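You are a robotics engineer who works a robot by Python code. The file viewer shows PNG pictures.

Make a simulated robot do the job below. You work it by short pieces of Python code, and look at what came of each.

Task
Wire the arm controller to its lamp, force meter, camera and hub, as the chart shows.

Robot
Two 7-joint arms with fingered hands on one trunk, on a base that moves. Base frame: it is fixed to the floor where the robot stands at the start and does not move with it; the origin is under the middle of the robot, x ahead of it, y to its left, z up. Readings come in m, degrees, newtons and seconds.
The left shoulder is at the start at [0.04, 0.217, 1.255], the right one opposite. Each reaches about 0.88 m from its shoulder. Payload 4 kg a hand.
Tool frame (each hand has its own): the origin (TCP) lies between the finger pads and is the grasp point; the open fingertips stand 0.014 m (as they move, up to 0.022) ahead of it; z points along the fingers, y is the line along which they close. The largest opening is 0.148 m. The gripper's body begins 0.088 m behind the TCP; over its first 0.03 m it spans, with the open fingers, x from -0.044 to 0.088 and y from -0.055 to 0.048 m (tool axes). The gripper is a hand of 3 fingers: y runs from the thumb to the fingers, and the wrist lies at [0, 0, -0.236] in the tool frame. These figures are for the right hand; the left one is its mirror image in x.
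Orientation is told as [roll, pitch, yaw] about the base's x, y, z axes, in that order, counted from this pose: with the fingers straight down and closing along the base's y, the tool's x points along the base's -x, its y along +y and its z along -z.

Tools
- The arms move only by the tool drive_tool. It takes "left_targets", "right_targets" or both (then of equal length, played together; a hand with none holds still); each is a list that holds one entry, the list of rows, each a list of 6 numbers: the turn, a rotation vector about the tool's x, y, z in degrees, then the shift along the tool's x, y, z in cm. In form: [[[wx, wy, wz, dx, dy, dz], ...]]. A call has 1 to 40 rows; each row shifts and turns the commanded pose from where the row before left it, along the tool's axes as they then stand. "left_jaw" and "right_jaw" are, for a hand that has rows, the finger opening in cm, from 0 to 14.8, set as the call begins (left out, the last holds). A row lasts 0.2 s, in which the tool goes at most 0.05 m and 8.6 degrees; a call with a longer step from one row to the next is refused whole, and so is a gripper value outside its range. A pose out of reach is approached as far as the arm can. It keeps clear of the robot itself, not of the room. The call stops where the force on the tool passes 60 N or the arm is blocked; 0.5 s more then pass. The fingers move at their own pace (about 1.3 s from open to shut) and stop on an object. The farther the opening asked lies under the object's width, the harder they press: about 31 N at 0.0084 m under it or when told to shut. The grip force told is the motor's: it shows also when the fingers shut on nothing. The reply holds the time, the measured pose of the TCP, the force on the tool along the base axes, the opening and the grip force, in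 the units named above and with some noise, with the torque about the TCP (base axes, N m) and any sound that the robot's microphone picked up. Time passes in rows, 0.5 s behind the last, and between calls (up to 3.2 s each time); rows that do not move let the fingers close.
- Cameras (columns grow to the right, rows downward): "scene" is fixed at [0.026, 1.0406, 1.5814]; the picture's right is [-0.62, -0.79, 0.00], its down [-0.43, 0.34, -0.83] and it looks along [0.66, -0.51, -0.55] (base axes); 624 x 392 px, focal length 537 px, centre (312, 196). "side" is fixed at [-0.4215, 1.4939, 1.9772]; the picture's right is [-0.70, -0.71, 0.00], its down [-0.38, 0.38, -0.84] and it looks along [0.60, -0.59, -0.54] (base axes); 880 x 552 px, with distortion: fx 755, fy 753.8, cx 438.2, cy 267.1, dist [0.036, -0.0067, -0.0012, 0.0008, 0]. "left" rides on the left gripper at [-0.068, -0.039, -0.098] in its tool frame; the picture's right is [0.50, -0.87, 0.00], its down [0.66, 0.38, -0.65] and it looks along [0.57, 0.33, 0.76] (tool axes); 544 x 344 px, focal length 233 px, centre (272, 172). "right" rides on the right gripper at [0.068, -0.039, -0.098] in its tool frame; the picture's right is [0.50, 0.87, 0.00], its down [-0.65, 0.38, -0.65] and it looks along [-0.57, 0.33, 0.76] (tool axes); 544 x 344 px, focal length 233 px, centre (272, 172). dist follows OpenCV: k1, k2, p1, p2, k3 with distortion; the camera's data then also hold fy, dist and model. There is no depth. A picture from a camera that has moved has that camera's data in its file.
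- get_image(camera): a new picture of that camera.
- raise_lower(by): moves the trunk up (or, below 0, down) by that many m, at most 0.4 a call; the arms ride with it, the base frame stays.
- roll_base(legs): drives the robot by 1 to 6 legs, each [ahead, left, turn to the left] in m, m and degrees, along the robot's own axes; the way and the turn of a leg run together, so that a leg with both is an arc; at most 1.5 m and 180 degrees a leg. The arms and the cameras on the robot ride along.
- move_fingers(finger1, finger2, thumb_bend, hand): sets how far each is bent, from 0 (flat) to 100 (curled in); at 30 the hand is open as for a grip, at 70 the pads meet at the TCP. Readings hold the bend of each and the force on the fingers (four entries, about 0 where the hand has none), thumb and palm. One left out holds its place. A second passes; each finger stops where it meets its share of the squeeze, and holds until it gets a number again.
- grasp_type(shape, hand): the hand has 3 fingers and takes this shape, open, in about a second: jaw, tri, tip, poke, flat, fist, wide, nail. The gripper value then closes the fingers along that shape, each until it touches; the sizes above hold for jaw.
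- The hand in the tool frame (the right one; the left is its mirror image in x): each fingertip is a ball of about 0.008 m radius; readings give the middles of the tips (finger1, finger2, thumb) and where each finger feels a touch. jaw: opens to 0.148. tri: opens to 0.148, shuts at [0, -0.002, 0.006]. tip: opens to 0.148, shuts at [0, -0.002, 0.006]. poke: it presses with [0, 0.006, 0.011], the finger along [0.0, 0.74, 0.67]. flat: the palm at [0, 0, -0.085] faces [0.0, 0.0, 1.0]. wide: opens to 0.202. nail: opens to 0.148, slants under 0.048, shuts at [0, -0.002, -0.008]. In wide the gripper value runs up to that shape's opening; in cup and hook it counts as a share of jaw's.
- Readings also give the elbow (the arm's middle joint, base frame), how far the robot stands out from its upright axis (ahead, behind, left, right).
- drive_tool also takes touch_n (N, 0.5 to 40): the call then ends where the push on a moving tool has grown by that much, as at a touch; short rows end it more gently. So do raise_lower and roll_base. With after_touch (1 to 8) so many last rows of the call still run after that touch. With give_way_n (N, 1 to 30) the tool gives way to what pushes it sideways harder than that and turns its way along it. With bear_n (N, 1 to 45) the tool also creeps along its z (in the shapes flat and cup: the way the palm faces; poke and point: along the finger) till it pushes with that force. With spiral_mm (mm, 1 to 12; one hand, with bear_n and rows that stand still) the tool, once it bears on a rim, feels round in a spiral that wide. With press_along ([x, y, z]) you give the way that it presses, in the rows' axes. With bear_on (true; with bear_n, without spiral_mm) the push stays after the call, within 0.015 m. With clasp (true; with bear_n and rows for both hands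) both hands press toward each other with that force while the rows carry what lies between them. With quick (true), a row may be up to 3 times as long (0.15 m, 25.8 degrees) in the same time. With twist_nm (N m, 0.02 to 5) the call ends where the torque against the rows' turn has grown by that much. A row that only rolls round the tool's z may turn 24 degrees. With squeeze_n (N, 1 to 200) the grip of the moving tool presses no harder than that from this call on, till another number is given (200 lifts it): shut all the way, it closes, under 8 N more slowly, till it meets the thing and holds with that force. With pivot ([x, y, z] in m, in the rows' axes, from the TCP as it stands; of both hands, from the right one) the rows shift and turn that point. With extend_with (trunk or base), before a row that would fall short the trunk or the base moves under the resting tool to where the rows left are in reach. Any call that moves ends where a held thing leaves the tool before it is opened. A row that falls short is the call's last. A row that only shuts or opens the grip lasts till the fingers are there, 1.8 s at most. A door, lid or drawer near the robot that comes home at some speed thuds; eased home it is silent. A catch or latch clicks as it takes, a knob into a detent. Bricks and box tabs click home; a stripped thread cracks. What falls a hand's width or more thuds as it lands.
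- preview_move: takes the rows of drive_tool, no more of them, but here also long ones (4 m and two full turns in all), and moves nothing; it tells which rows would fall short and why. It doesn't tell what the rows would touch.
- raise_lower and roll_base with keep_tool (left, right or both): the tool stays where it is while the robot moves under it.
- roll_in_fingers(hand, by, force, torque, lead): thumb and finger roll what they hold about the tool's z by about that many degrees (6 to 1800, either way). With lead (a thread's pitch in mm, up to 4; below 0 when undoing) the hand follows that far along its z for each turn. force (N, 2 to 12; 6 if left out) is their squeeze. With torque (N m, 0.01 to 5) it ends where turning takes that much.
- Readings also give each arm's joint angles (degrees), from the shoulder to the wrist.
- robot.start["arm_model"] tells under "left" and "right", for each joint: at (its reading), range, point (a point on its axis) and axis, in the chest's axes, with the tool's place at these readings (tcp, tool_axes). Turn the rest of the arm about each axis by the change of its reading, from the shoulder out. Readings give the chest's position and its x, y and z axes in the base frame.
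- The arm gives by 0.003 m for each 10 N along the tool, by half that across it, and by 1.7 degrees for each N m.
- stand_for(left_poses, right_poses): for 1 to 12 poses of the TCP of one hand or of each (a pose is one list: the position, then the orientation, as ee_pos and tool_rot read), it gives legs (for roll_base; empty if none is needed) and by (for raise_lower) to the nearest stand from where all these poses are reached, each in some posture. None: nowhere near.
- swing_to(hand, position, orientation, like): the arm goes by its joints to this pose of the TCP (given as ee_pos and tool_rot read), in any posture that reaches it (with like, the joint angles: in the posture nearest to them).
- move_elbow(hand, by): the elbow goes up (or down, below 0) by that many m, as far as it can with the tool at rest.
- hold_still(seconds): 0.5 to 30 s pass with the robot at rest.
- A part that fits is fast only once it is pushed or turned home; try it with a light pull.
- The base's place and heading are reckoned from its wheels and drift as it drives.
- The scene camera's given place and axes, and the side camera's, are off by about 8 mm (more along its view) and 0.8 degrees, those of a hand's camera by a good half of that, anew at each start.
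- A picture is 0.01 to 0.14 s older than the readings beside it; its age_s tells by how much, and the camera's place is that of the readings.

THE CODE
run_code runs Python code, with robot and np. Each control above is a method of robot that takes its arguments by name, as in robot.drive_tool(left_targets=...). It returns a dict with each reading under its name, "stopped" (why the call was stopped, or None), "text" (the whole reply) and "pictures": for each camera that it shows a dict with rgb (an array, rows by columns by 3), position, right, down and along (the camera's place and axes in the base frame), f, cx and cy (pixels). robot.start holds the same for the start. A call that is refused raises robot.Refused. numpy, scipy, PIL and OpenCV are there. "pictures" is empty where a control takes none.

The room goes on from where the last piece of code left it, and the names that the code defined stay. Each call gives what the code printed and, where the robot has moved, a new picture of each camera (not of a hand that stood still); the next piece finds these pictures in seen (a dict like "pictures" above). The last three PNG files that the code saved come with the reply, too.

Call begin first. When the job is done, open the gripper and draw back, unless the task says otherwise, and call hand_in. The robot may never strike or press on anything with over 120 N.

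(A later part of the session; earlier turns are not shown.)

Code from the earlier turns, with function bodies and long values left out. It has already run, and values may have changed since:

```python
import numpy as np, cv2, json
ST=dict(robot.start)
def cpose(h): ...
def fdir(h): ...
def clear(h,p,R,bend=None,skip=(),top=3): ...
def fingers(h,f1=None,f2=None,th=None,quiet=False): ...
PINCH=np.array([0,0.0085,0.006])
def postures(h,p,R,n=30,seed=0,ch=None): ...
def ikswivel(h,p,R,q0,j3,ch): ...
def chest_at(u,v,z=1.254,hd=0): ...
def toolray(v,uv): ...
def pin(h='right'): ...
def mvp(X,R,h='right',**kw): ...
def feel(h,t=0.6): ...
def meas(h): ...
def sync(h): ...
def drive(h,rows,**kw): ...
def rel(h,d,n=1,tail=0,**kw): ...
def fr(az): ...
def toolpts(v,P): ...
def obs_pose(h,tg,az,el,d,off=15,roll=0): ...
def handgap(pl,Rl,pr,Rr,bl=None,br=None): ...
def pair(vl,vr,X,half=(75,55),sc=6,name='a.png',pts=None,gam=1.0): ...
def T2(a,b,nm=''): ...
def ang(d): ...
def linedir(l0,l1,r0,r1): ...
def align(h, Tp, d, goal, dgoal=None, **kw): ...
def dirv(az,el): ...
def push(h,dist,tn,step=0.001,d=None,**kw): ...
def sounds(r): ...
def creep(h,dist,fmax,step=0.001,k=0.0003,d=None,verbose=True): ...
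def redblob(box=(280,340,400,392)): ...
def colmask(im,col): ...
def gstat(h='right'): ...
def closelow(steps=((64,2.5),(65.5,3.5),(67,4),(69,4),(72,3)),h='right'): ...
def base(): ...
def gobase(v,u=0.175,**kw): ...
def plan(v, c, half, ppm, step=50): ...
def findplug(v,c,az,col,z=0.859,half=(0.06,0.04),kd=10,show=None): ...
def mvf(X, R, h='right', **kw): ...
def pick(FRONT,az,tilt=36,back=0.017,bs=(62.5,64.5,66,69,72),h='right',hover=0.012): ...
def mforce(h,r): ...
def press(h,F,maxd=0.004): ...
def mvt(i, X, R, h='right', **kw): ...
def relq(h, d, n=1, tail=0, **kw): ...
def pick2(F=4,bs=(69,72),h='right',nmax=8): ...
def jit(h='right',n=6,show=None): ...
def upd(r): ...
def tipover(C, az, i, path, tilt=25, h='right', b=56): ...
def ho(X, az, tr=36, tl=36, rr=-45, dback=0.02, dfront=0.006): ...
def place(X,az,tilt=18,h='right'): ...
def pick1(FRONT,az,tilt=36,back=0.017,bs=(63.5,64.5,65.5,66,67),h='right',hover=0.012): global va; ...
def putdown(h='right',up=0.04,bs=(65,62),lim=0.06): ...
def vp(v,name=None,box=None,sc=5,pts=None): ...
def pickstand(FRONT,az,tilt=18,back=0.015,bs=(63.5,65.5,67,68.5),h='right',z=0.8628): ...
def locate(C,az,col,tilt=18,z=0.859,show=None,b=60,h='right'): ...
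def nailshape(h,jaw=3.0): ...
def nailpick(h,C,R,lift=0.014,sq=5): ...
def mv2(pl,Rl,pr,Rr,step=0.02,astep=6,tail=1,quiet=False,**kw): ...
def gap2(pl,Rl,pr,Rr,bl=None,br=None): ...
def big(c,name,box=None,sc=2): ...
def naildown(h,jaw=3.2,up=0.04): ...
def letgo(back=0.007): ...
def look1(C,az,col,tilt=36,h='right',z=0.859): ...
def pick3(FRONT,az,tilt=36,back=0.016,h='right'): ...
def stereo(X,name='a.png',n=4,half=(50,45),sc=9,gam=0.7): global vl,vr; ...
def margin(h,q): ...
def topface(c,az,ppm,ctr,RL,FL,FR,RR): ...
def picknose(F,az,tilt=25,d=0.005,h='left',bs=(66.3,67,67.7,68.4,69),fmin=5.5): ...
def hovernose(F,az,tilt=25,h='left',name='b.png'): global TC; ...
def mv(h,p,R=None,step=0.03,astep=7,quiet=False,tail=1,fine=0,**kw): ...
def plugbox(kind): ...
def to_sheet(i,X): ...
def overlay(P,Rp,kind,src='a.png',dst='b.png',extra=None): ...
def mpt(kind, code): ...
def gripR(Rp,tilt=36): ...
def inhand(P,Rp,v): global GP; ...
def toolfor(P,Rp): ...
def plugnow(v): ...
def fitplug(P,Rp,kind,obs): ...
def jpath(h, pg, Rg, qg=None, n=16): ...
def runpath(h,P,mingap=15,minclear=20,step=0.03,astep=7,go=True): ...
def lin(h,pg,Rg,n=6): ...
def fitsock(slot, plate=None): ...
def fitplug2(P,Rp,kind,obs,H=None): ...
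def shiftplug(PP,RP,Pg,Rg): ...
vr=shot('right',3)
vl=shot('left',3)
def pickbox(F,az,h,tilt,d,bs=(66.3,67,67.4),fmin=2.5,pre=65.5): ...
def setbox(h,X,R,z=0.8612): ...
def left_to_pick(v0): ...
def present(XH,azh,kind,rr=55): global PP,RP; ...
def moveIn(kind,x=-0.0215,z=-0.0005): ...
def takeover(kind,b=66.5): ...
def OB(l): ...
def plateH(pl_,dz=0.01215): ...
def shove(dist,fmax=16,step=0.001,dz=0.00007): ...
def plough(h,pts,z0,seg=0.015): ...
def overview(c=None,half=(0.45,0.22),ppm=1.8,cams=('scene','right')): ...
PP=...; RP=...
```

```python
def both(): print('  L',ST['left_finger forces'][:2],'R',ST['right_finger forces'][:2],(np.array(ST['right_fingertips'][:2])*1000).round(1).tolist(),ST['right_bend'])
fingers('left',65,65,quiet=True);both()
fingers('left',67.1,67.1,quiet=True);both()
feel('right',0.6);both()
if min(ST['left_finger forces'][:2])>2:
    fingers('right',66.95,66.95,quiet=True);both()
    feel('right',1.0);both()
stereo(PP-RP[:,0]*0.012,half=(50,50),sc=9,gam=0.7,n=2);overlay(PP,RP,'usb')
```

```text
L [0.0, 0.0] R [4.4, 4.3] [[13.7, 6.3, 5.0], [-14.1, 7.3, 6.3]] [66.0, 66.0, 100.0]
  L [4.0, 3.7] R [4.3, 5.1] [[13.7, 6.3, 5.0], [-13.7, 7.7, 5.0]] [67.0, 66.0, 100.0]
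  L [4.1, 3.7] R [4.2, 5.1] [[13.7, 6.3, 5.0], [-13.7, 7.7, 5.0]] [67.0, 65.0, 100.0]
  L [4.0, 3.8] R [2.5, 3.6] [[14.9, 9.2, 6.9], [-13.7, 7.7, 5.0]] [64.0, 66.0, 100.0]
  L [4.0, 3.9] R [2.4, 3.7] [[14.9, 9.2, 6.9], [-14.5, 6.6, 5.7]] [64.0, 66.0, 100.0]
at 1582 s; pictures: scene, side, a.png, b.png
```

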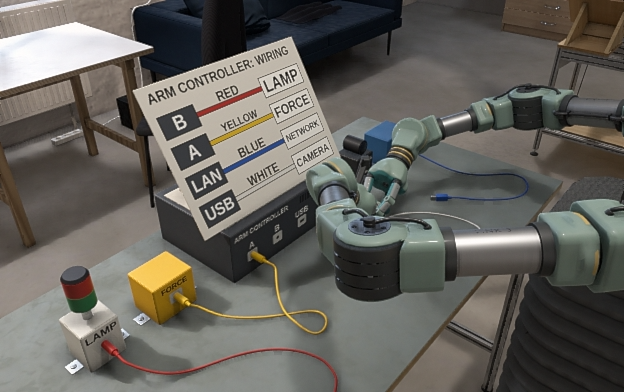

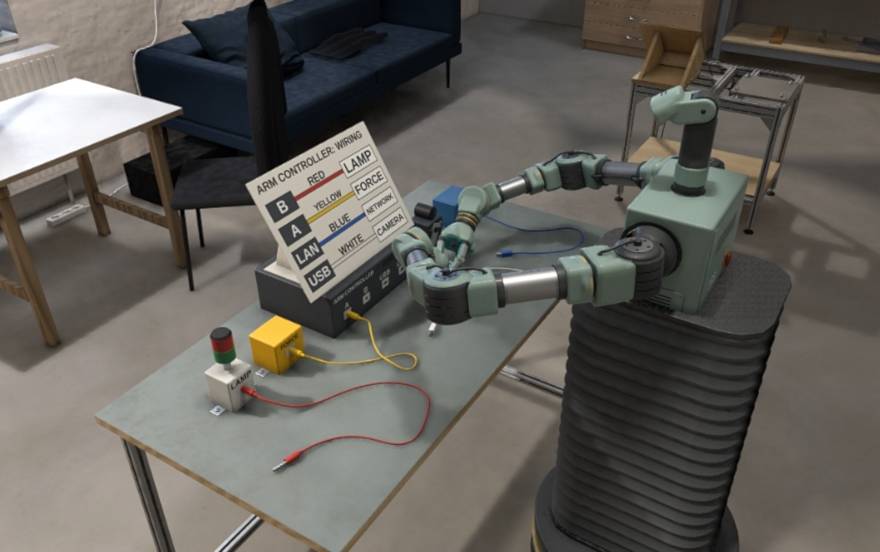

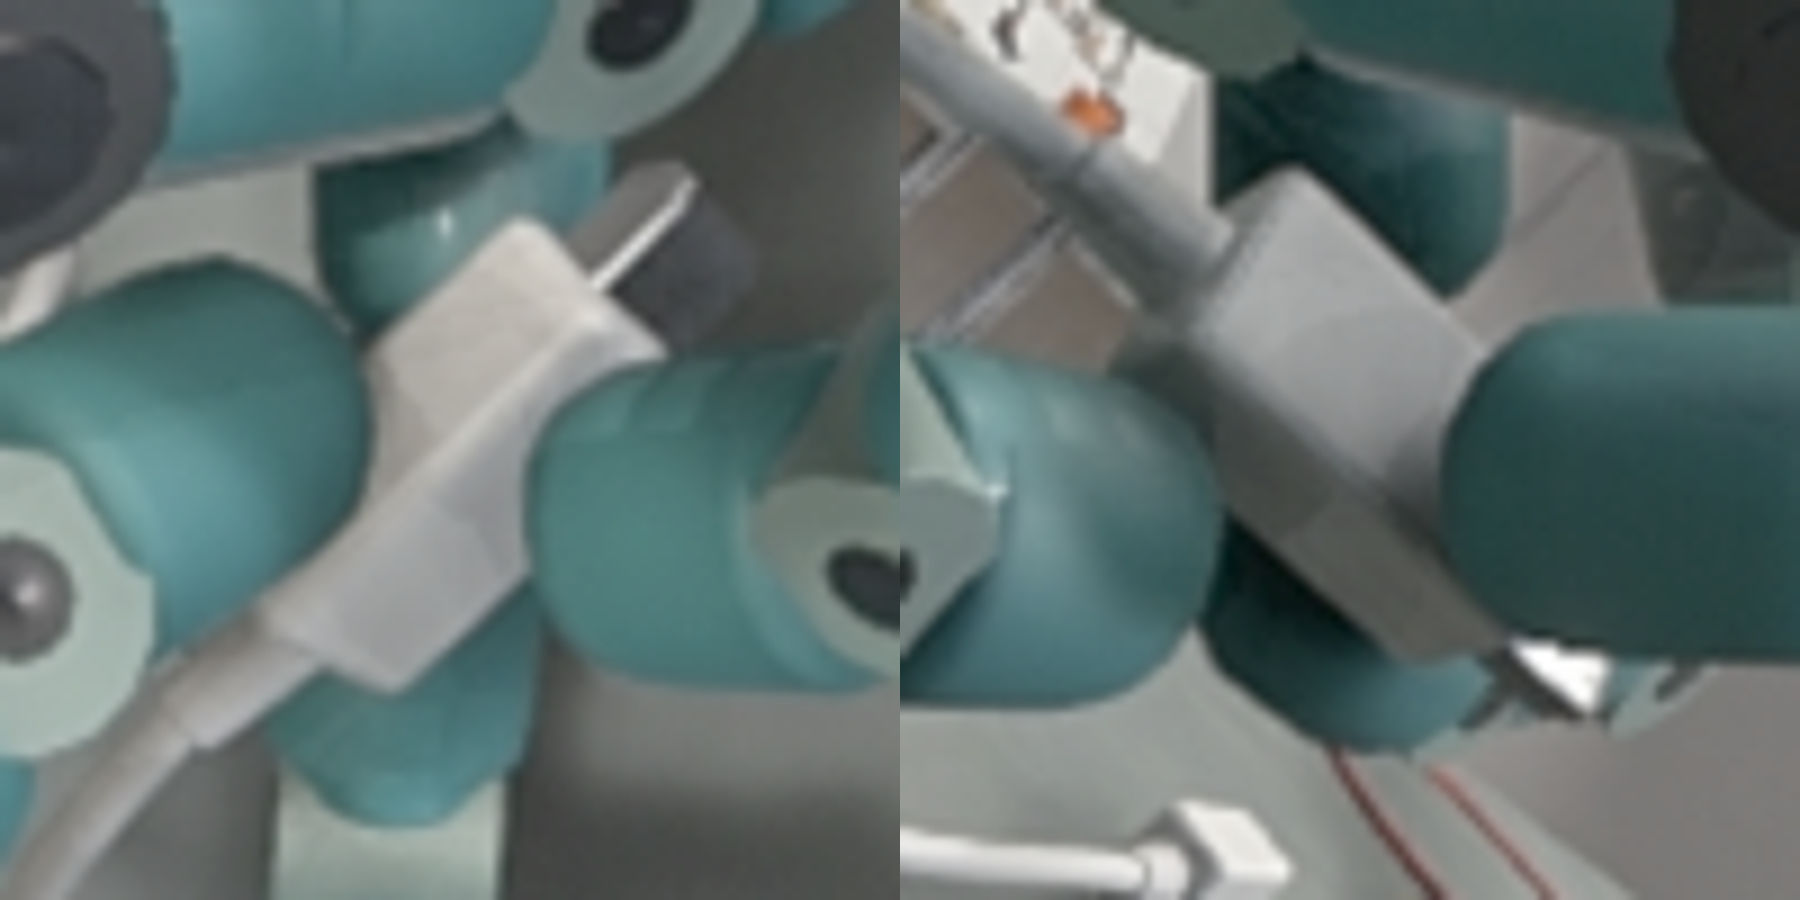

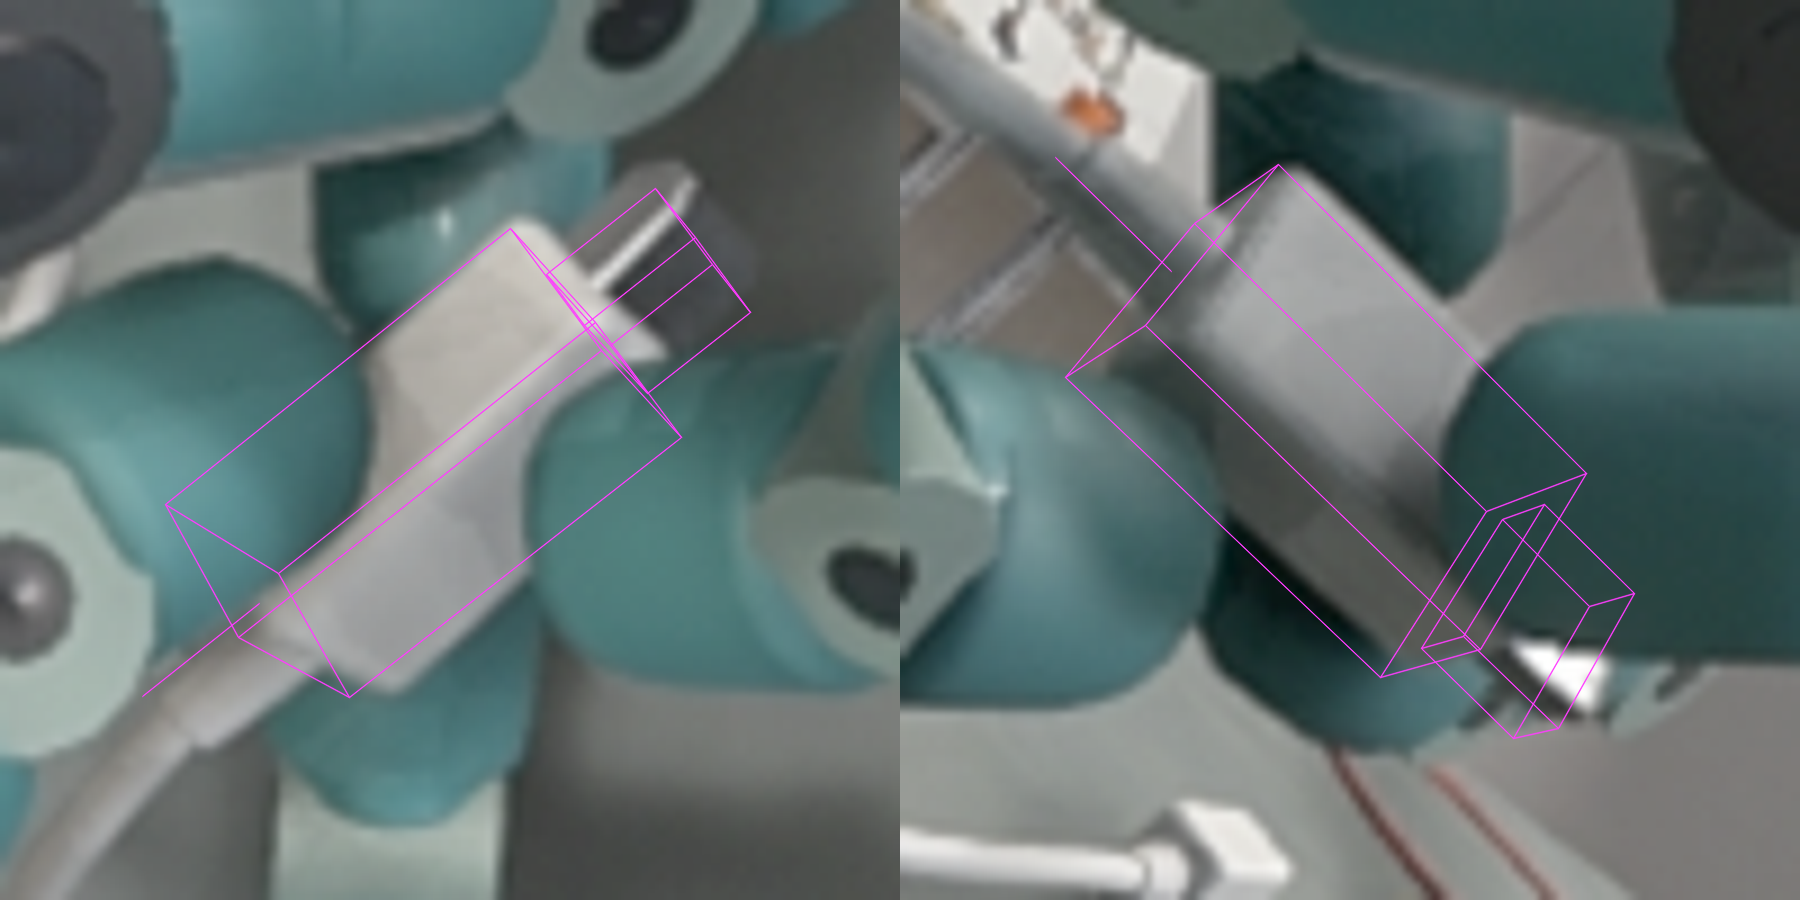

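```python
fingers('right',62.5,62.5,quiet=True);both();feel('right',0.8);both()
stereo(PP-RP[:,0]*0.012,half=(50,50),sc=9,gam=0.7,n=3);overlay(PP,RP,'usb')
```

```text
L [4.0, 4.1] R [0.0, 0.0] [[21.2, 12.5, 6.3], [-21.0, 12.0, 5.9]] [61.0, 61.0, 99.0]
  L [4.0, 4.1] R [0.0, 0.1] [[19.7, 11.3, 6.0], [-19.9, 11.3, 5.1]] [62.0, 62.0, 100.0]
at 1584 s; pictures: scene, side, a.png, b.png
```

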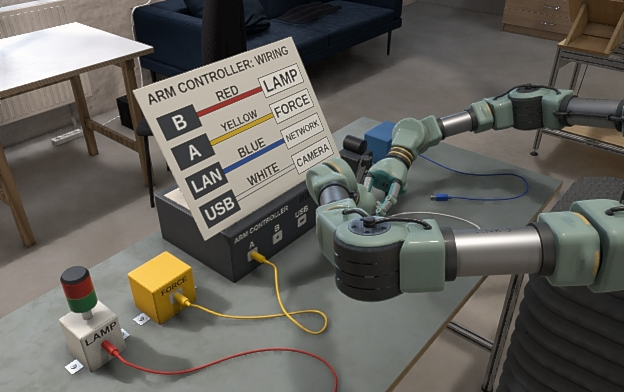

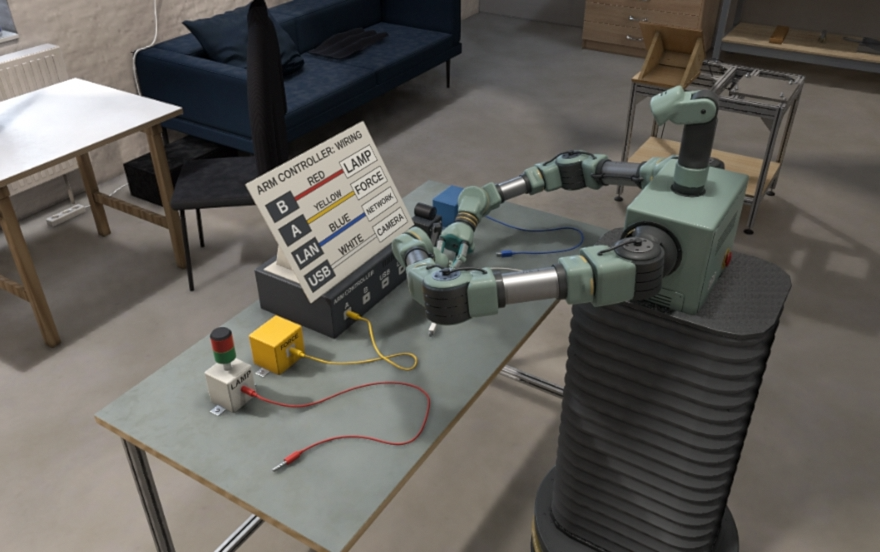

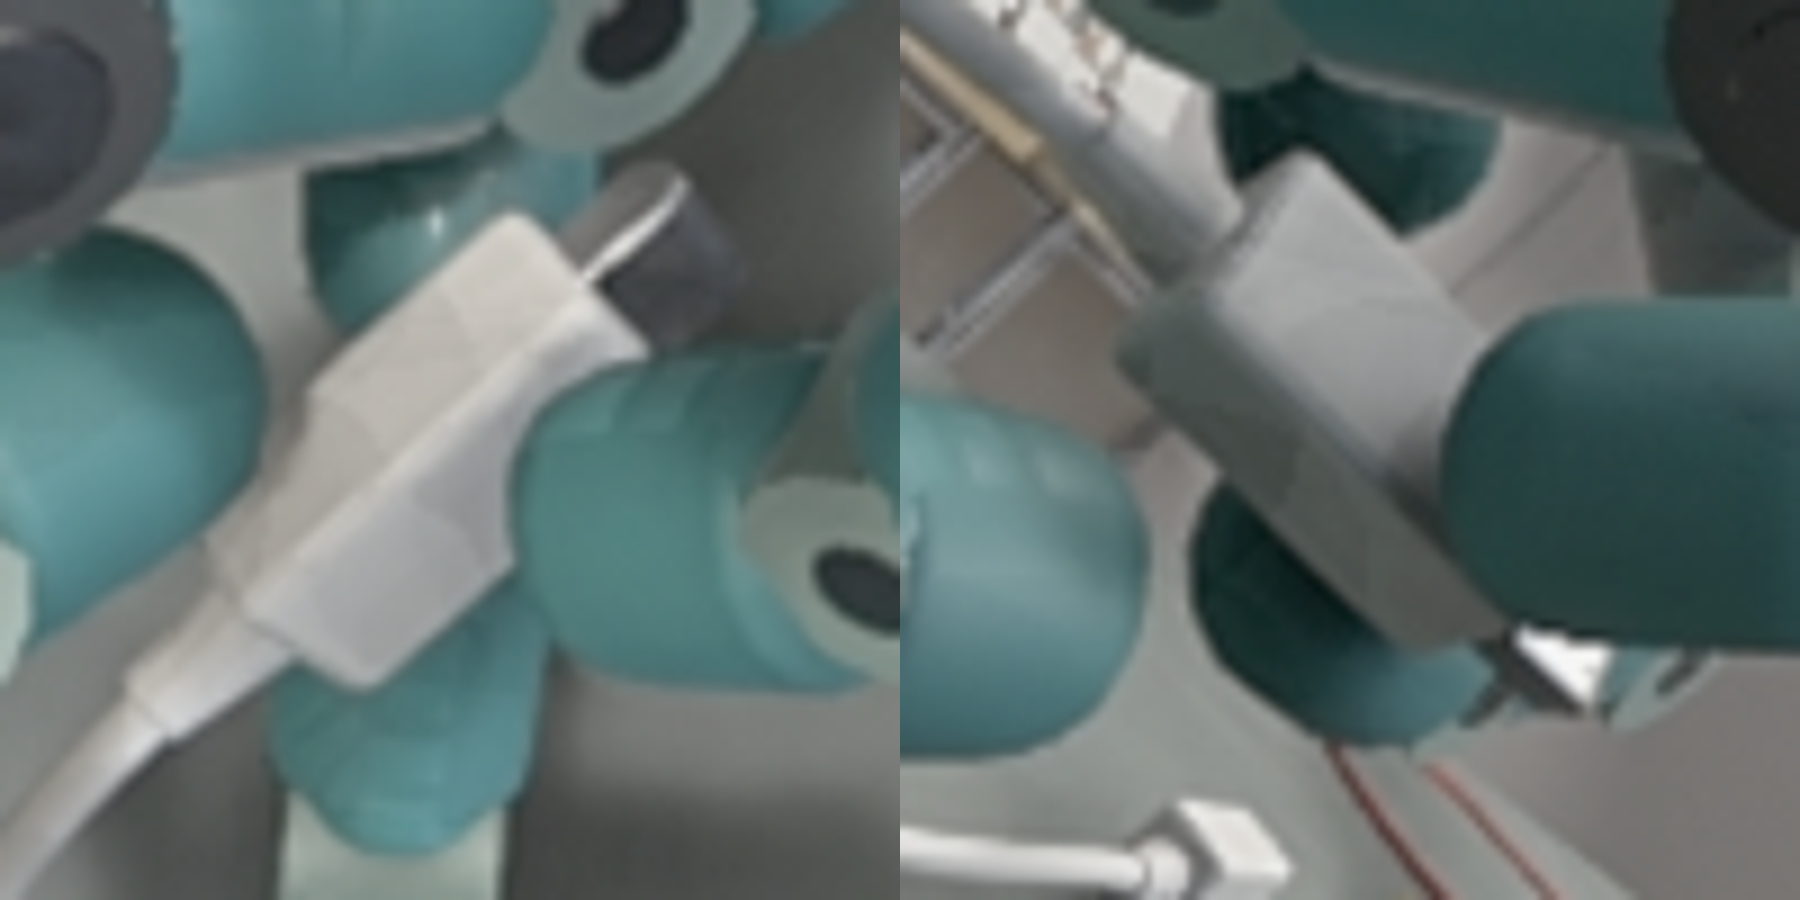

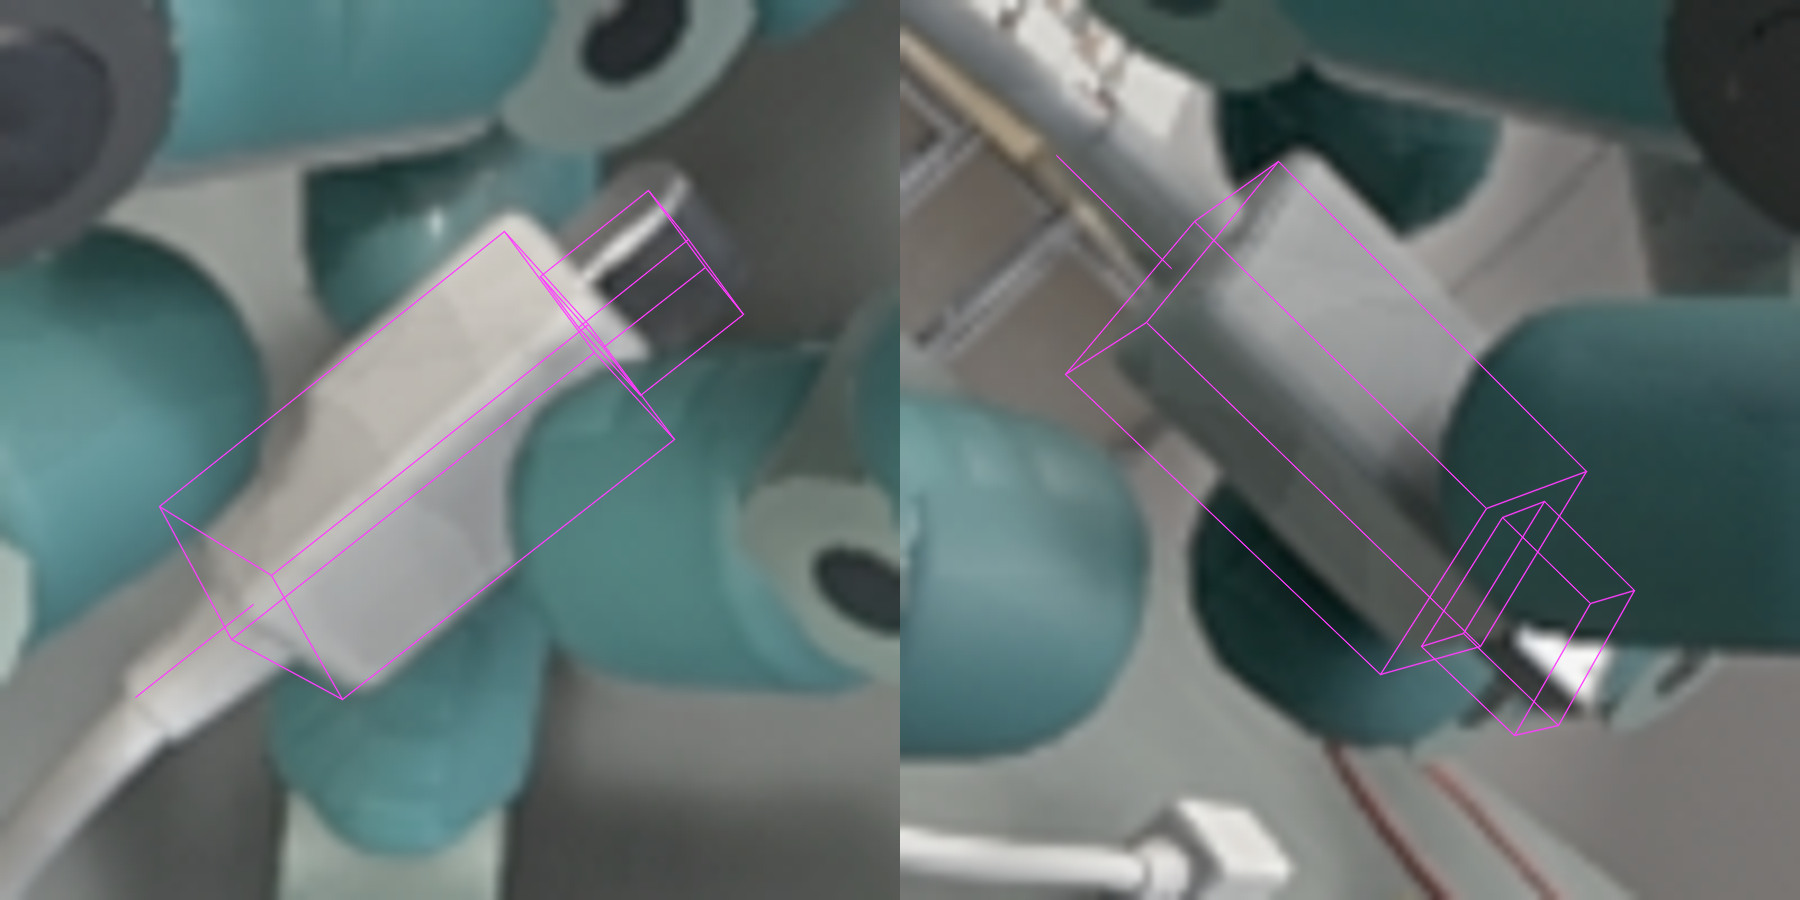

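```python
PP,RP=fitplug2(PP,RP,'usb',OB([('r++',(243,606)),('r-+',(365,693)),('f+-',(515,207)),('f++',(580,292)),('t++',(680,188)),('t+-',(645,165)),('e',(150,710)),
('r++',(1305,145)),('r-+',(1210,285)),('r--',(1112,352)),('f--',(1415,658)),('t-+',(1585,703)),('e',(1085,150))]))
inhand(PP,RP,vr);overlay(PP,RP,'usb')
print('tips in plug frame',[(RP.T@(vr['tool'][0]+vr['tool'][1]@t-PP)*1000).round(1) for t in vr['tips'][:2]])
print('left tips in plug frame',[(RP.T@(vl['tool'][0]+vl['tool'][1]@t-PP)*1000).round(1) for t in vl['tips'][:2]])
Rr=gripR(RP);pr=PP+RP@[-0.022,0,-0.0012]-Rr@PINCH
print(clear('right',pr,Rr,[62,62,100]),handgap(*cpose('left'),pr,Rr,None,[66,66,100]))
```

```text
epi mm 1.0 scale 1.024 res px [-0.8 -0.2  0.5  0.6 -0.3 -0.7  1.3  0.2 -0.6  1.  -0.4 -0.3  0.3 -0.8  0.2  0.7  0.3  0.6 -0.7  1.  -0.1  0.8 -0.1 -1.3  0.4 -1.8]
plug roll,pitch,yaw [40.6 18.3 48.9] plug in nominal grip frame: pinch at mm [-22.2  -1.7  -2.7] turn deg [-12.    2.5   0.8]
tips in plug frame [array([-24.5, -20.5,  -8.5]), array([-24.7,  18.1,   0.4])]
left tips in plug frame [array([-5.8, -1.7, 13. ]), array([ -5.6,   2.3, -10.3])]
[('chart/cam', 36.6), ('table/f1', 38.0), ('ctrl/cam', 43.3)] 5
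at 1584 s; pictures: b.png
```

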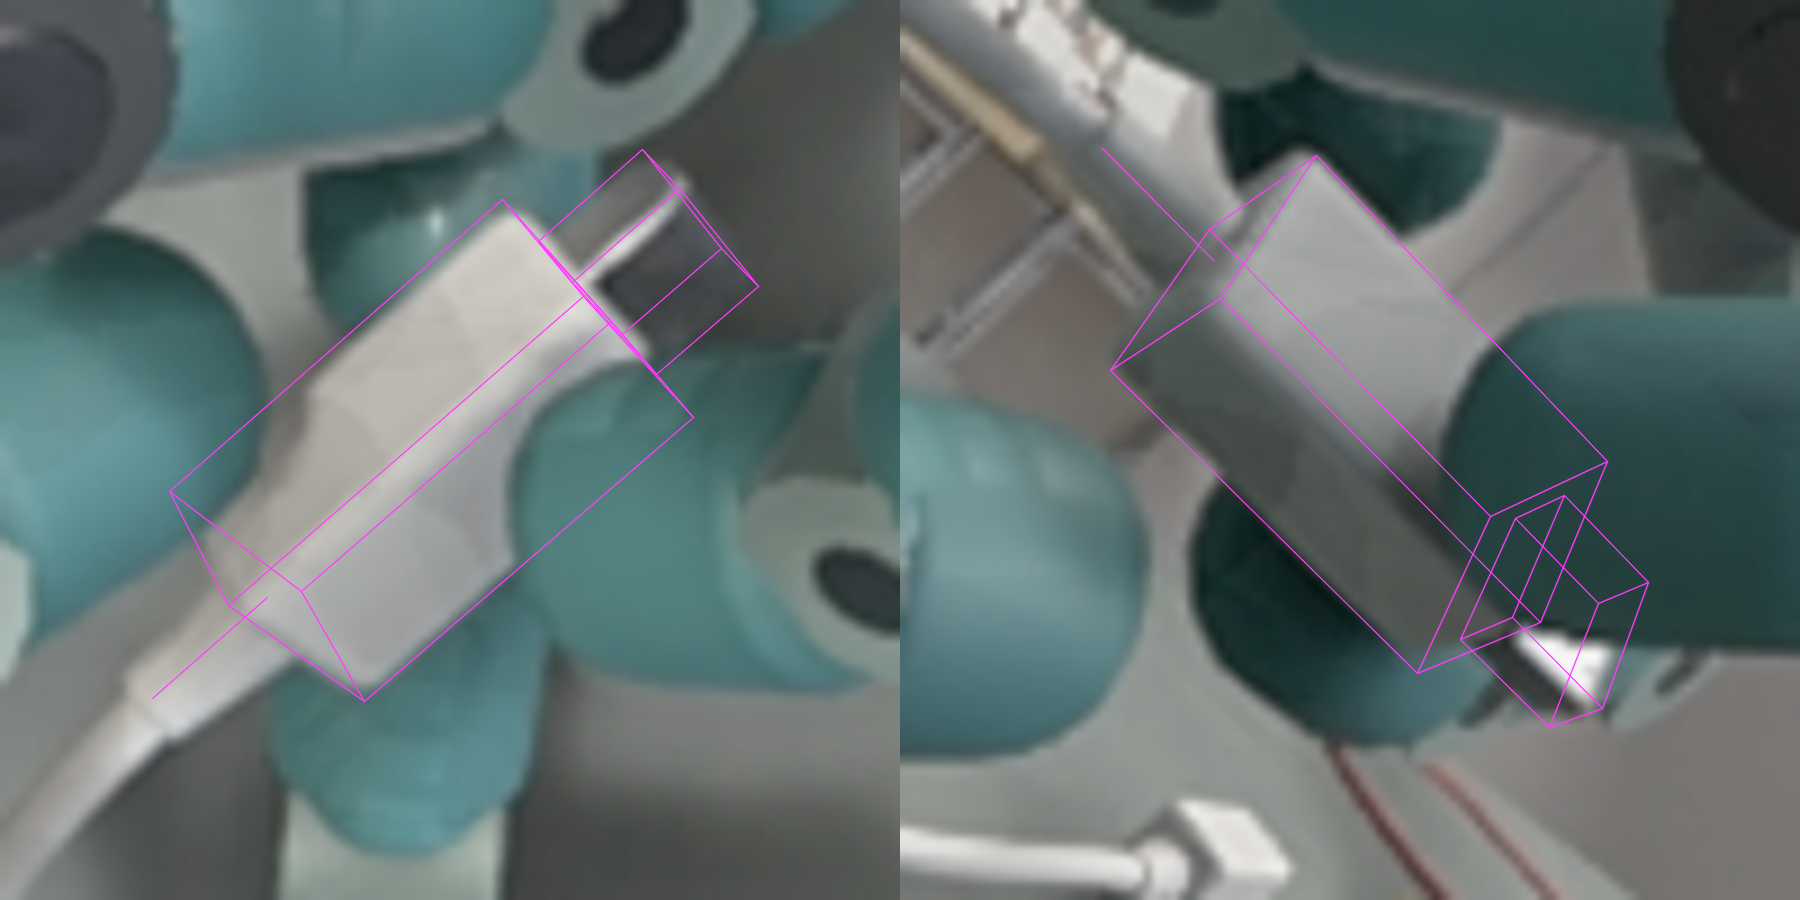

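```python
mv('right',pr,Rr,step=0.001,astep=1.5,tail=3,touch_n=2);both()
stereo(PP-RP[:,0]*0.012,half=(50,50),sc=9,gam=0.7,n=3);overlay(PP,RP,'usb');inhand(PP,RP,vr)
```

```text
right t 1586.4 uvz [0.7724 0.1938 0.9224] F [0.  1.  1.2] err mm [0.8 0.3 0.2] deg [-0.1  0.1 -0.3] stop None
  L [3.9, 4.1] R [0.0, 0.1] [[19.7, 11.3, 6.0], [-19.9, 11.3, 5.1]] [62.0, 62.0, 99.0]
plug in nominal grip frame: pinch at mm [-21.   -0.   -0.6] turn deg [-0.1  0.3  0.3]
at 1586 s; pictures: scene, right, side, a.png, b.png
```

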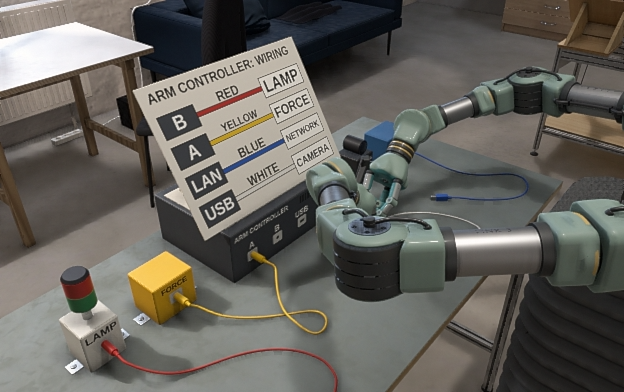

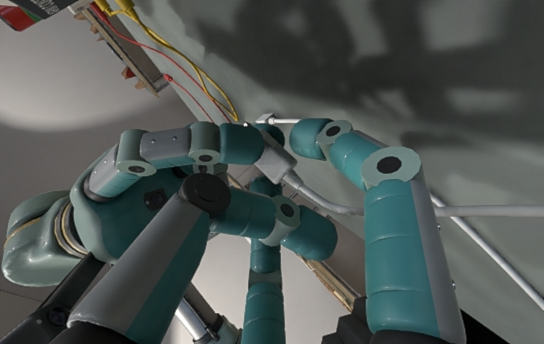

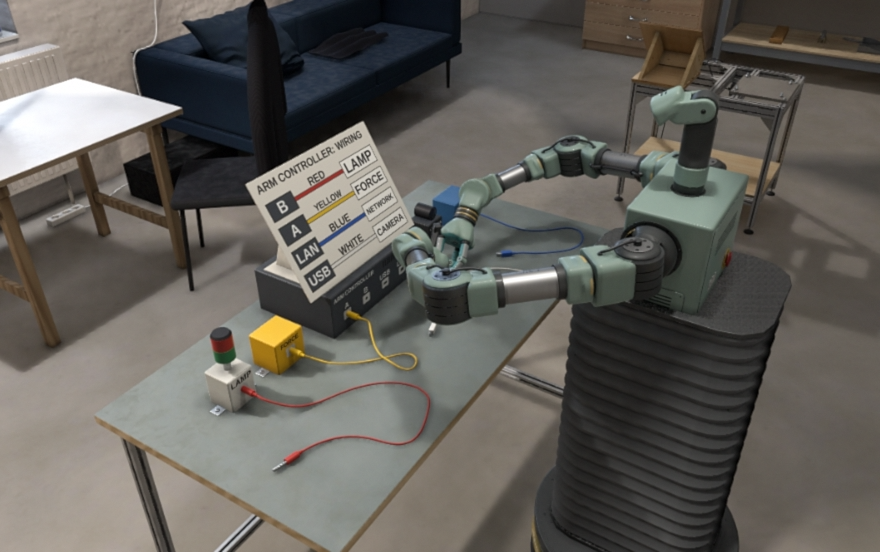

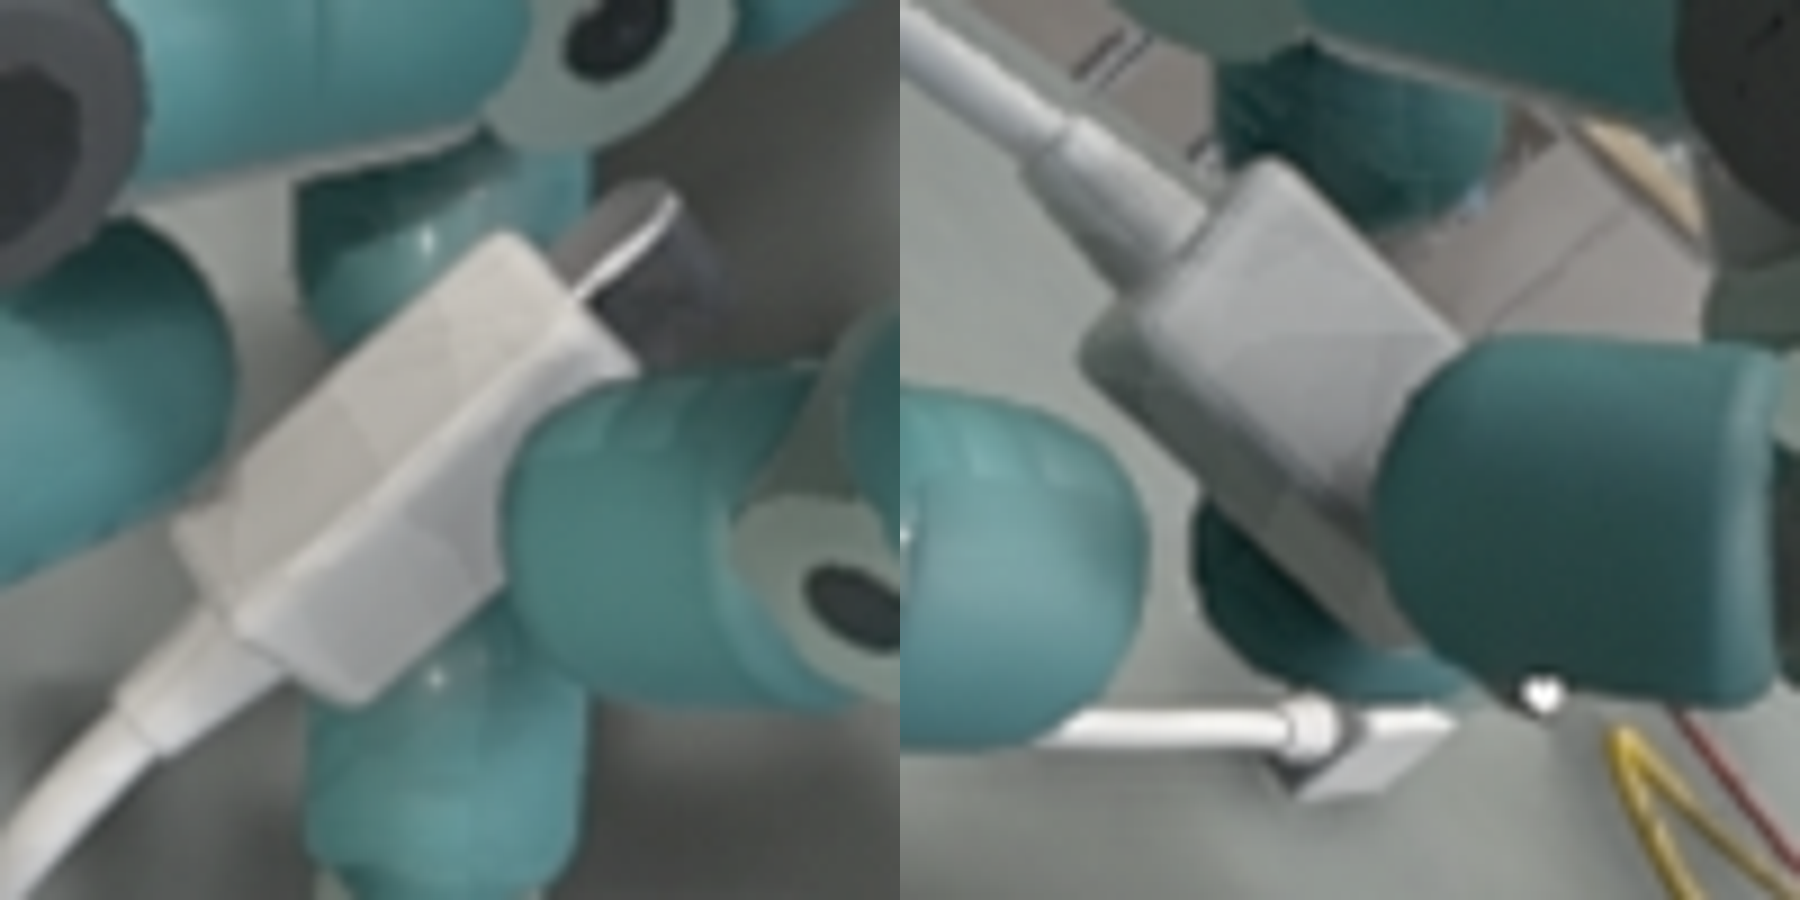

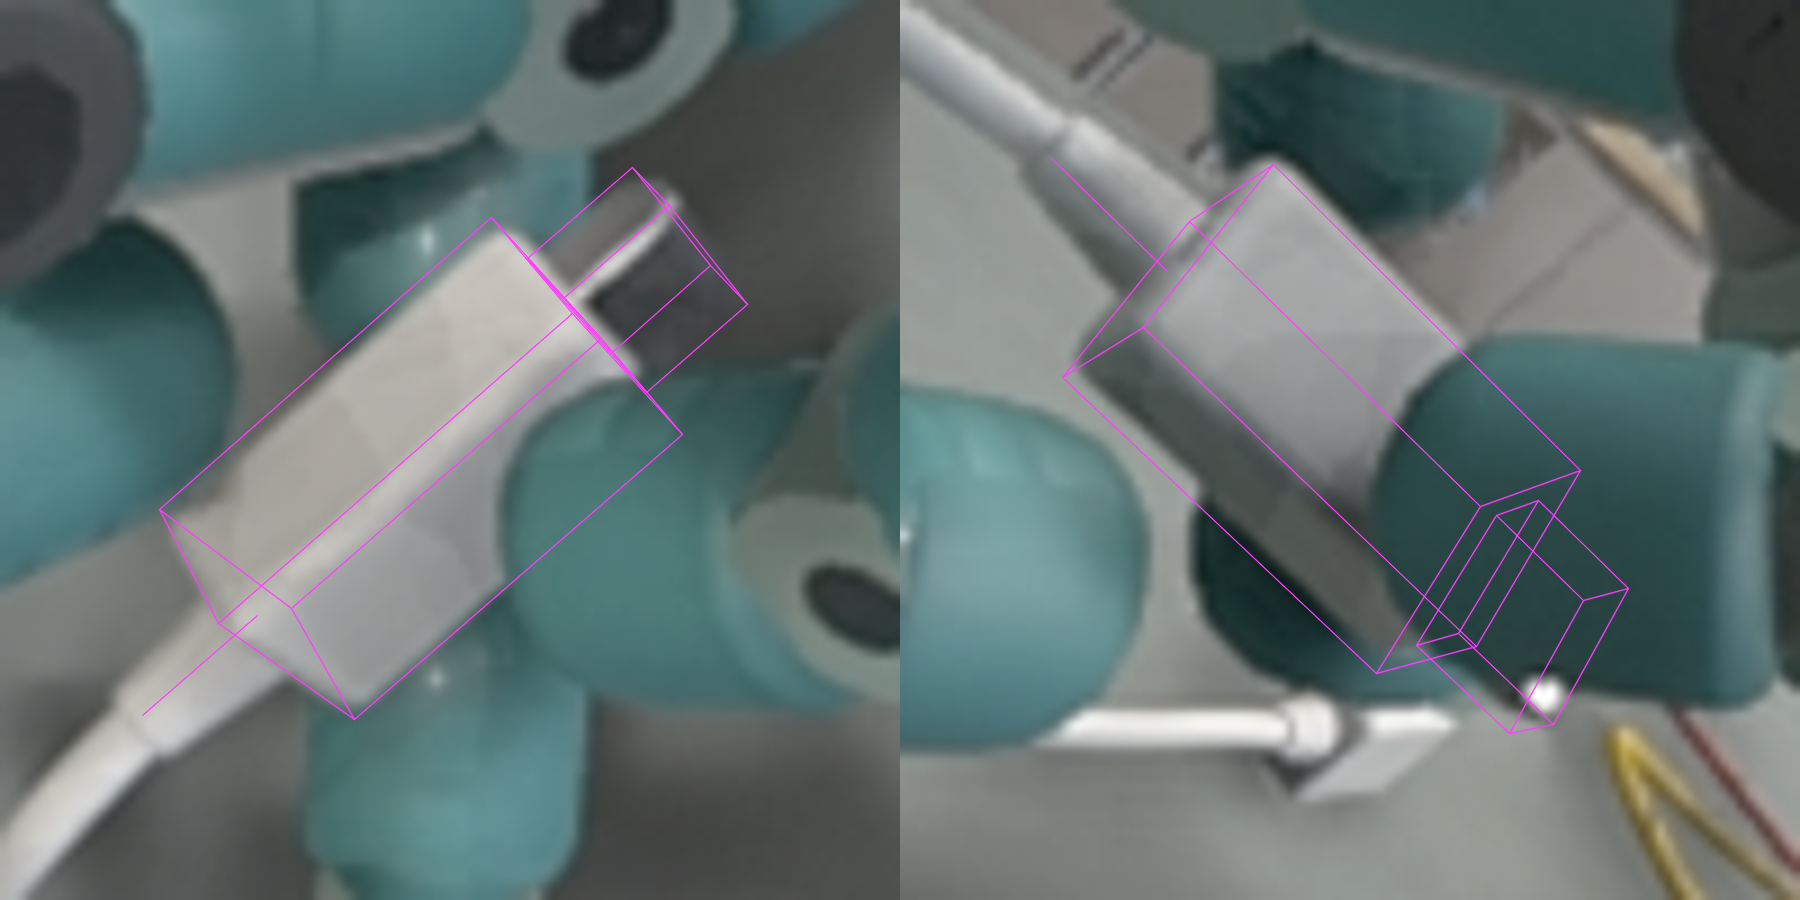

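```python
rel('right',RP@[-0.0008,0,-0.0005],1,tail=2)
fingers('right',64,64,quiet=True);both()
fingers('right',66.9,66.9,quiet=True);both();feel('right',1.0);both()
ff=ST['right_finger forces'][:2]
if min(ff)>3.6 and max(ff)<7.2:
    fingers('left',61,61,quiet=True);both();feel('right',1.0);both()
stereo(PP-RP[:,0]*0.012,half=(50,50),sc=9,gam=0.7,n=3);overlay(PP,RP,'usb')
```

```text
L [4.0, 4.1] R [0.0, 0.0] [[15.3, 10.3, 5.5], [-17.0, 9.7, 5.3]] [64.0, 64.0, 100.0]
  L [4.6, 3.8] R [4.7, 4.5] [[13.0, 6.9, 5.4], [-14.5, 6.8, 5.9]] [66.0, 66.0, 100.0]
  L [4.8, 3.6] R [4.9, 4.5] [[13.0, 6.9, 5.4], [-14.5, 6.8, 5.9]] [66.0, 66.0, 100.0]
  L [0.1, 0.0] R [4.9, 4.7] [[13.2, 7.1, 5.5], [-14.5, 6.8, 5.9]] [66.0, 66.0, 100.0]
  L [0.1, 0.0] R [4.8, 4.7] [[13.9, 5.9, 4.9], [-13.6, 6.2, 6.5]] [66.0, 66.0, 100.0]
at 1592 s; pictures: scene, side, a.png, b.png
```

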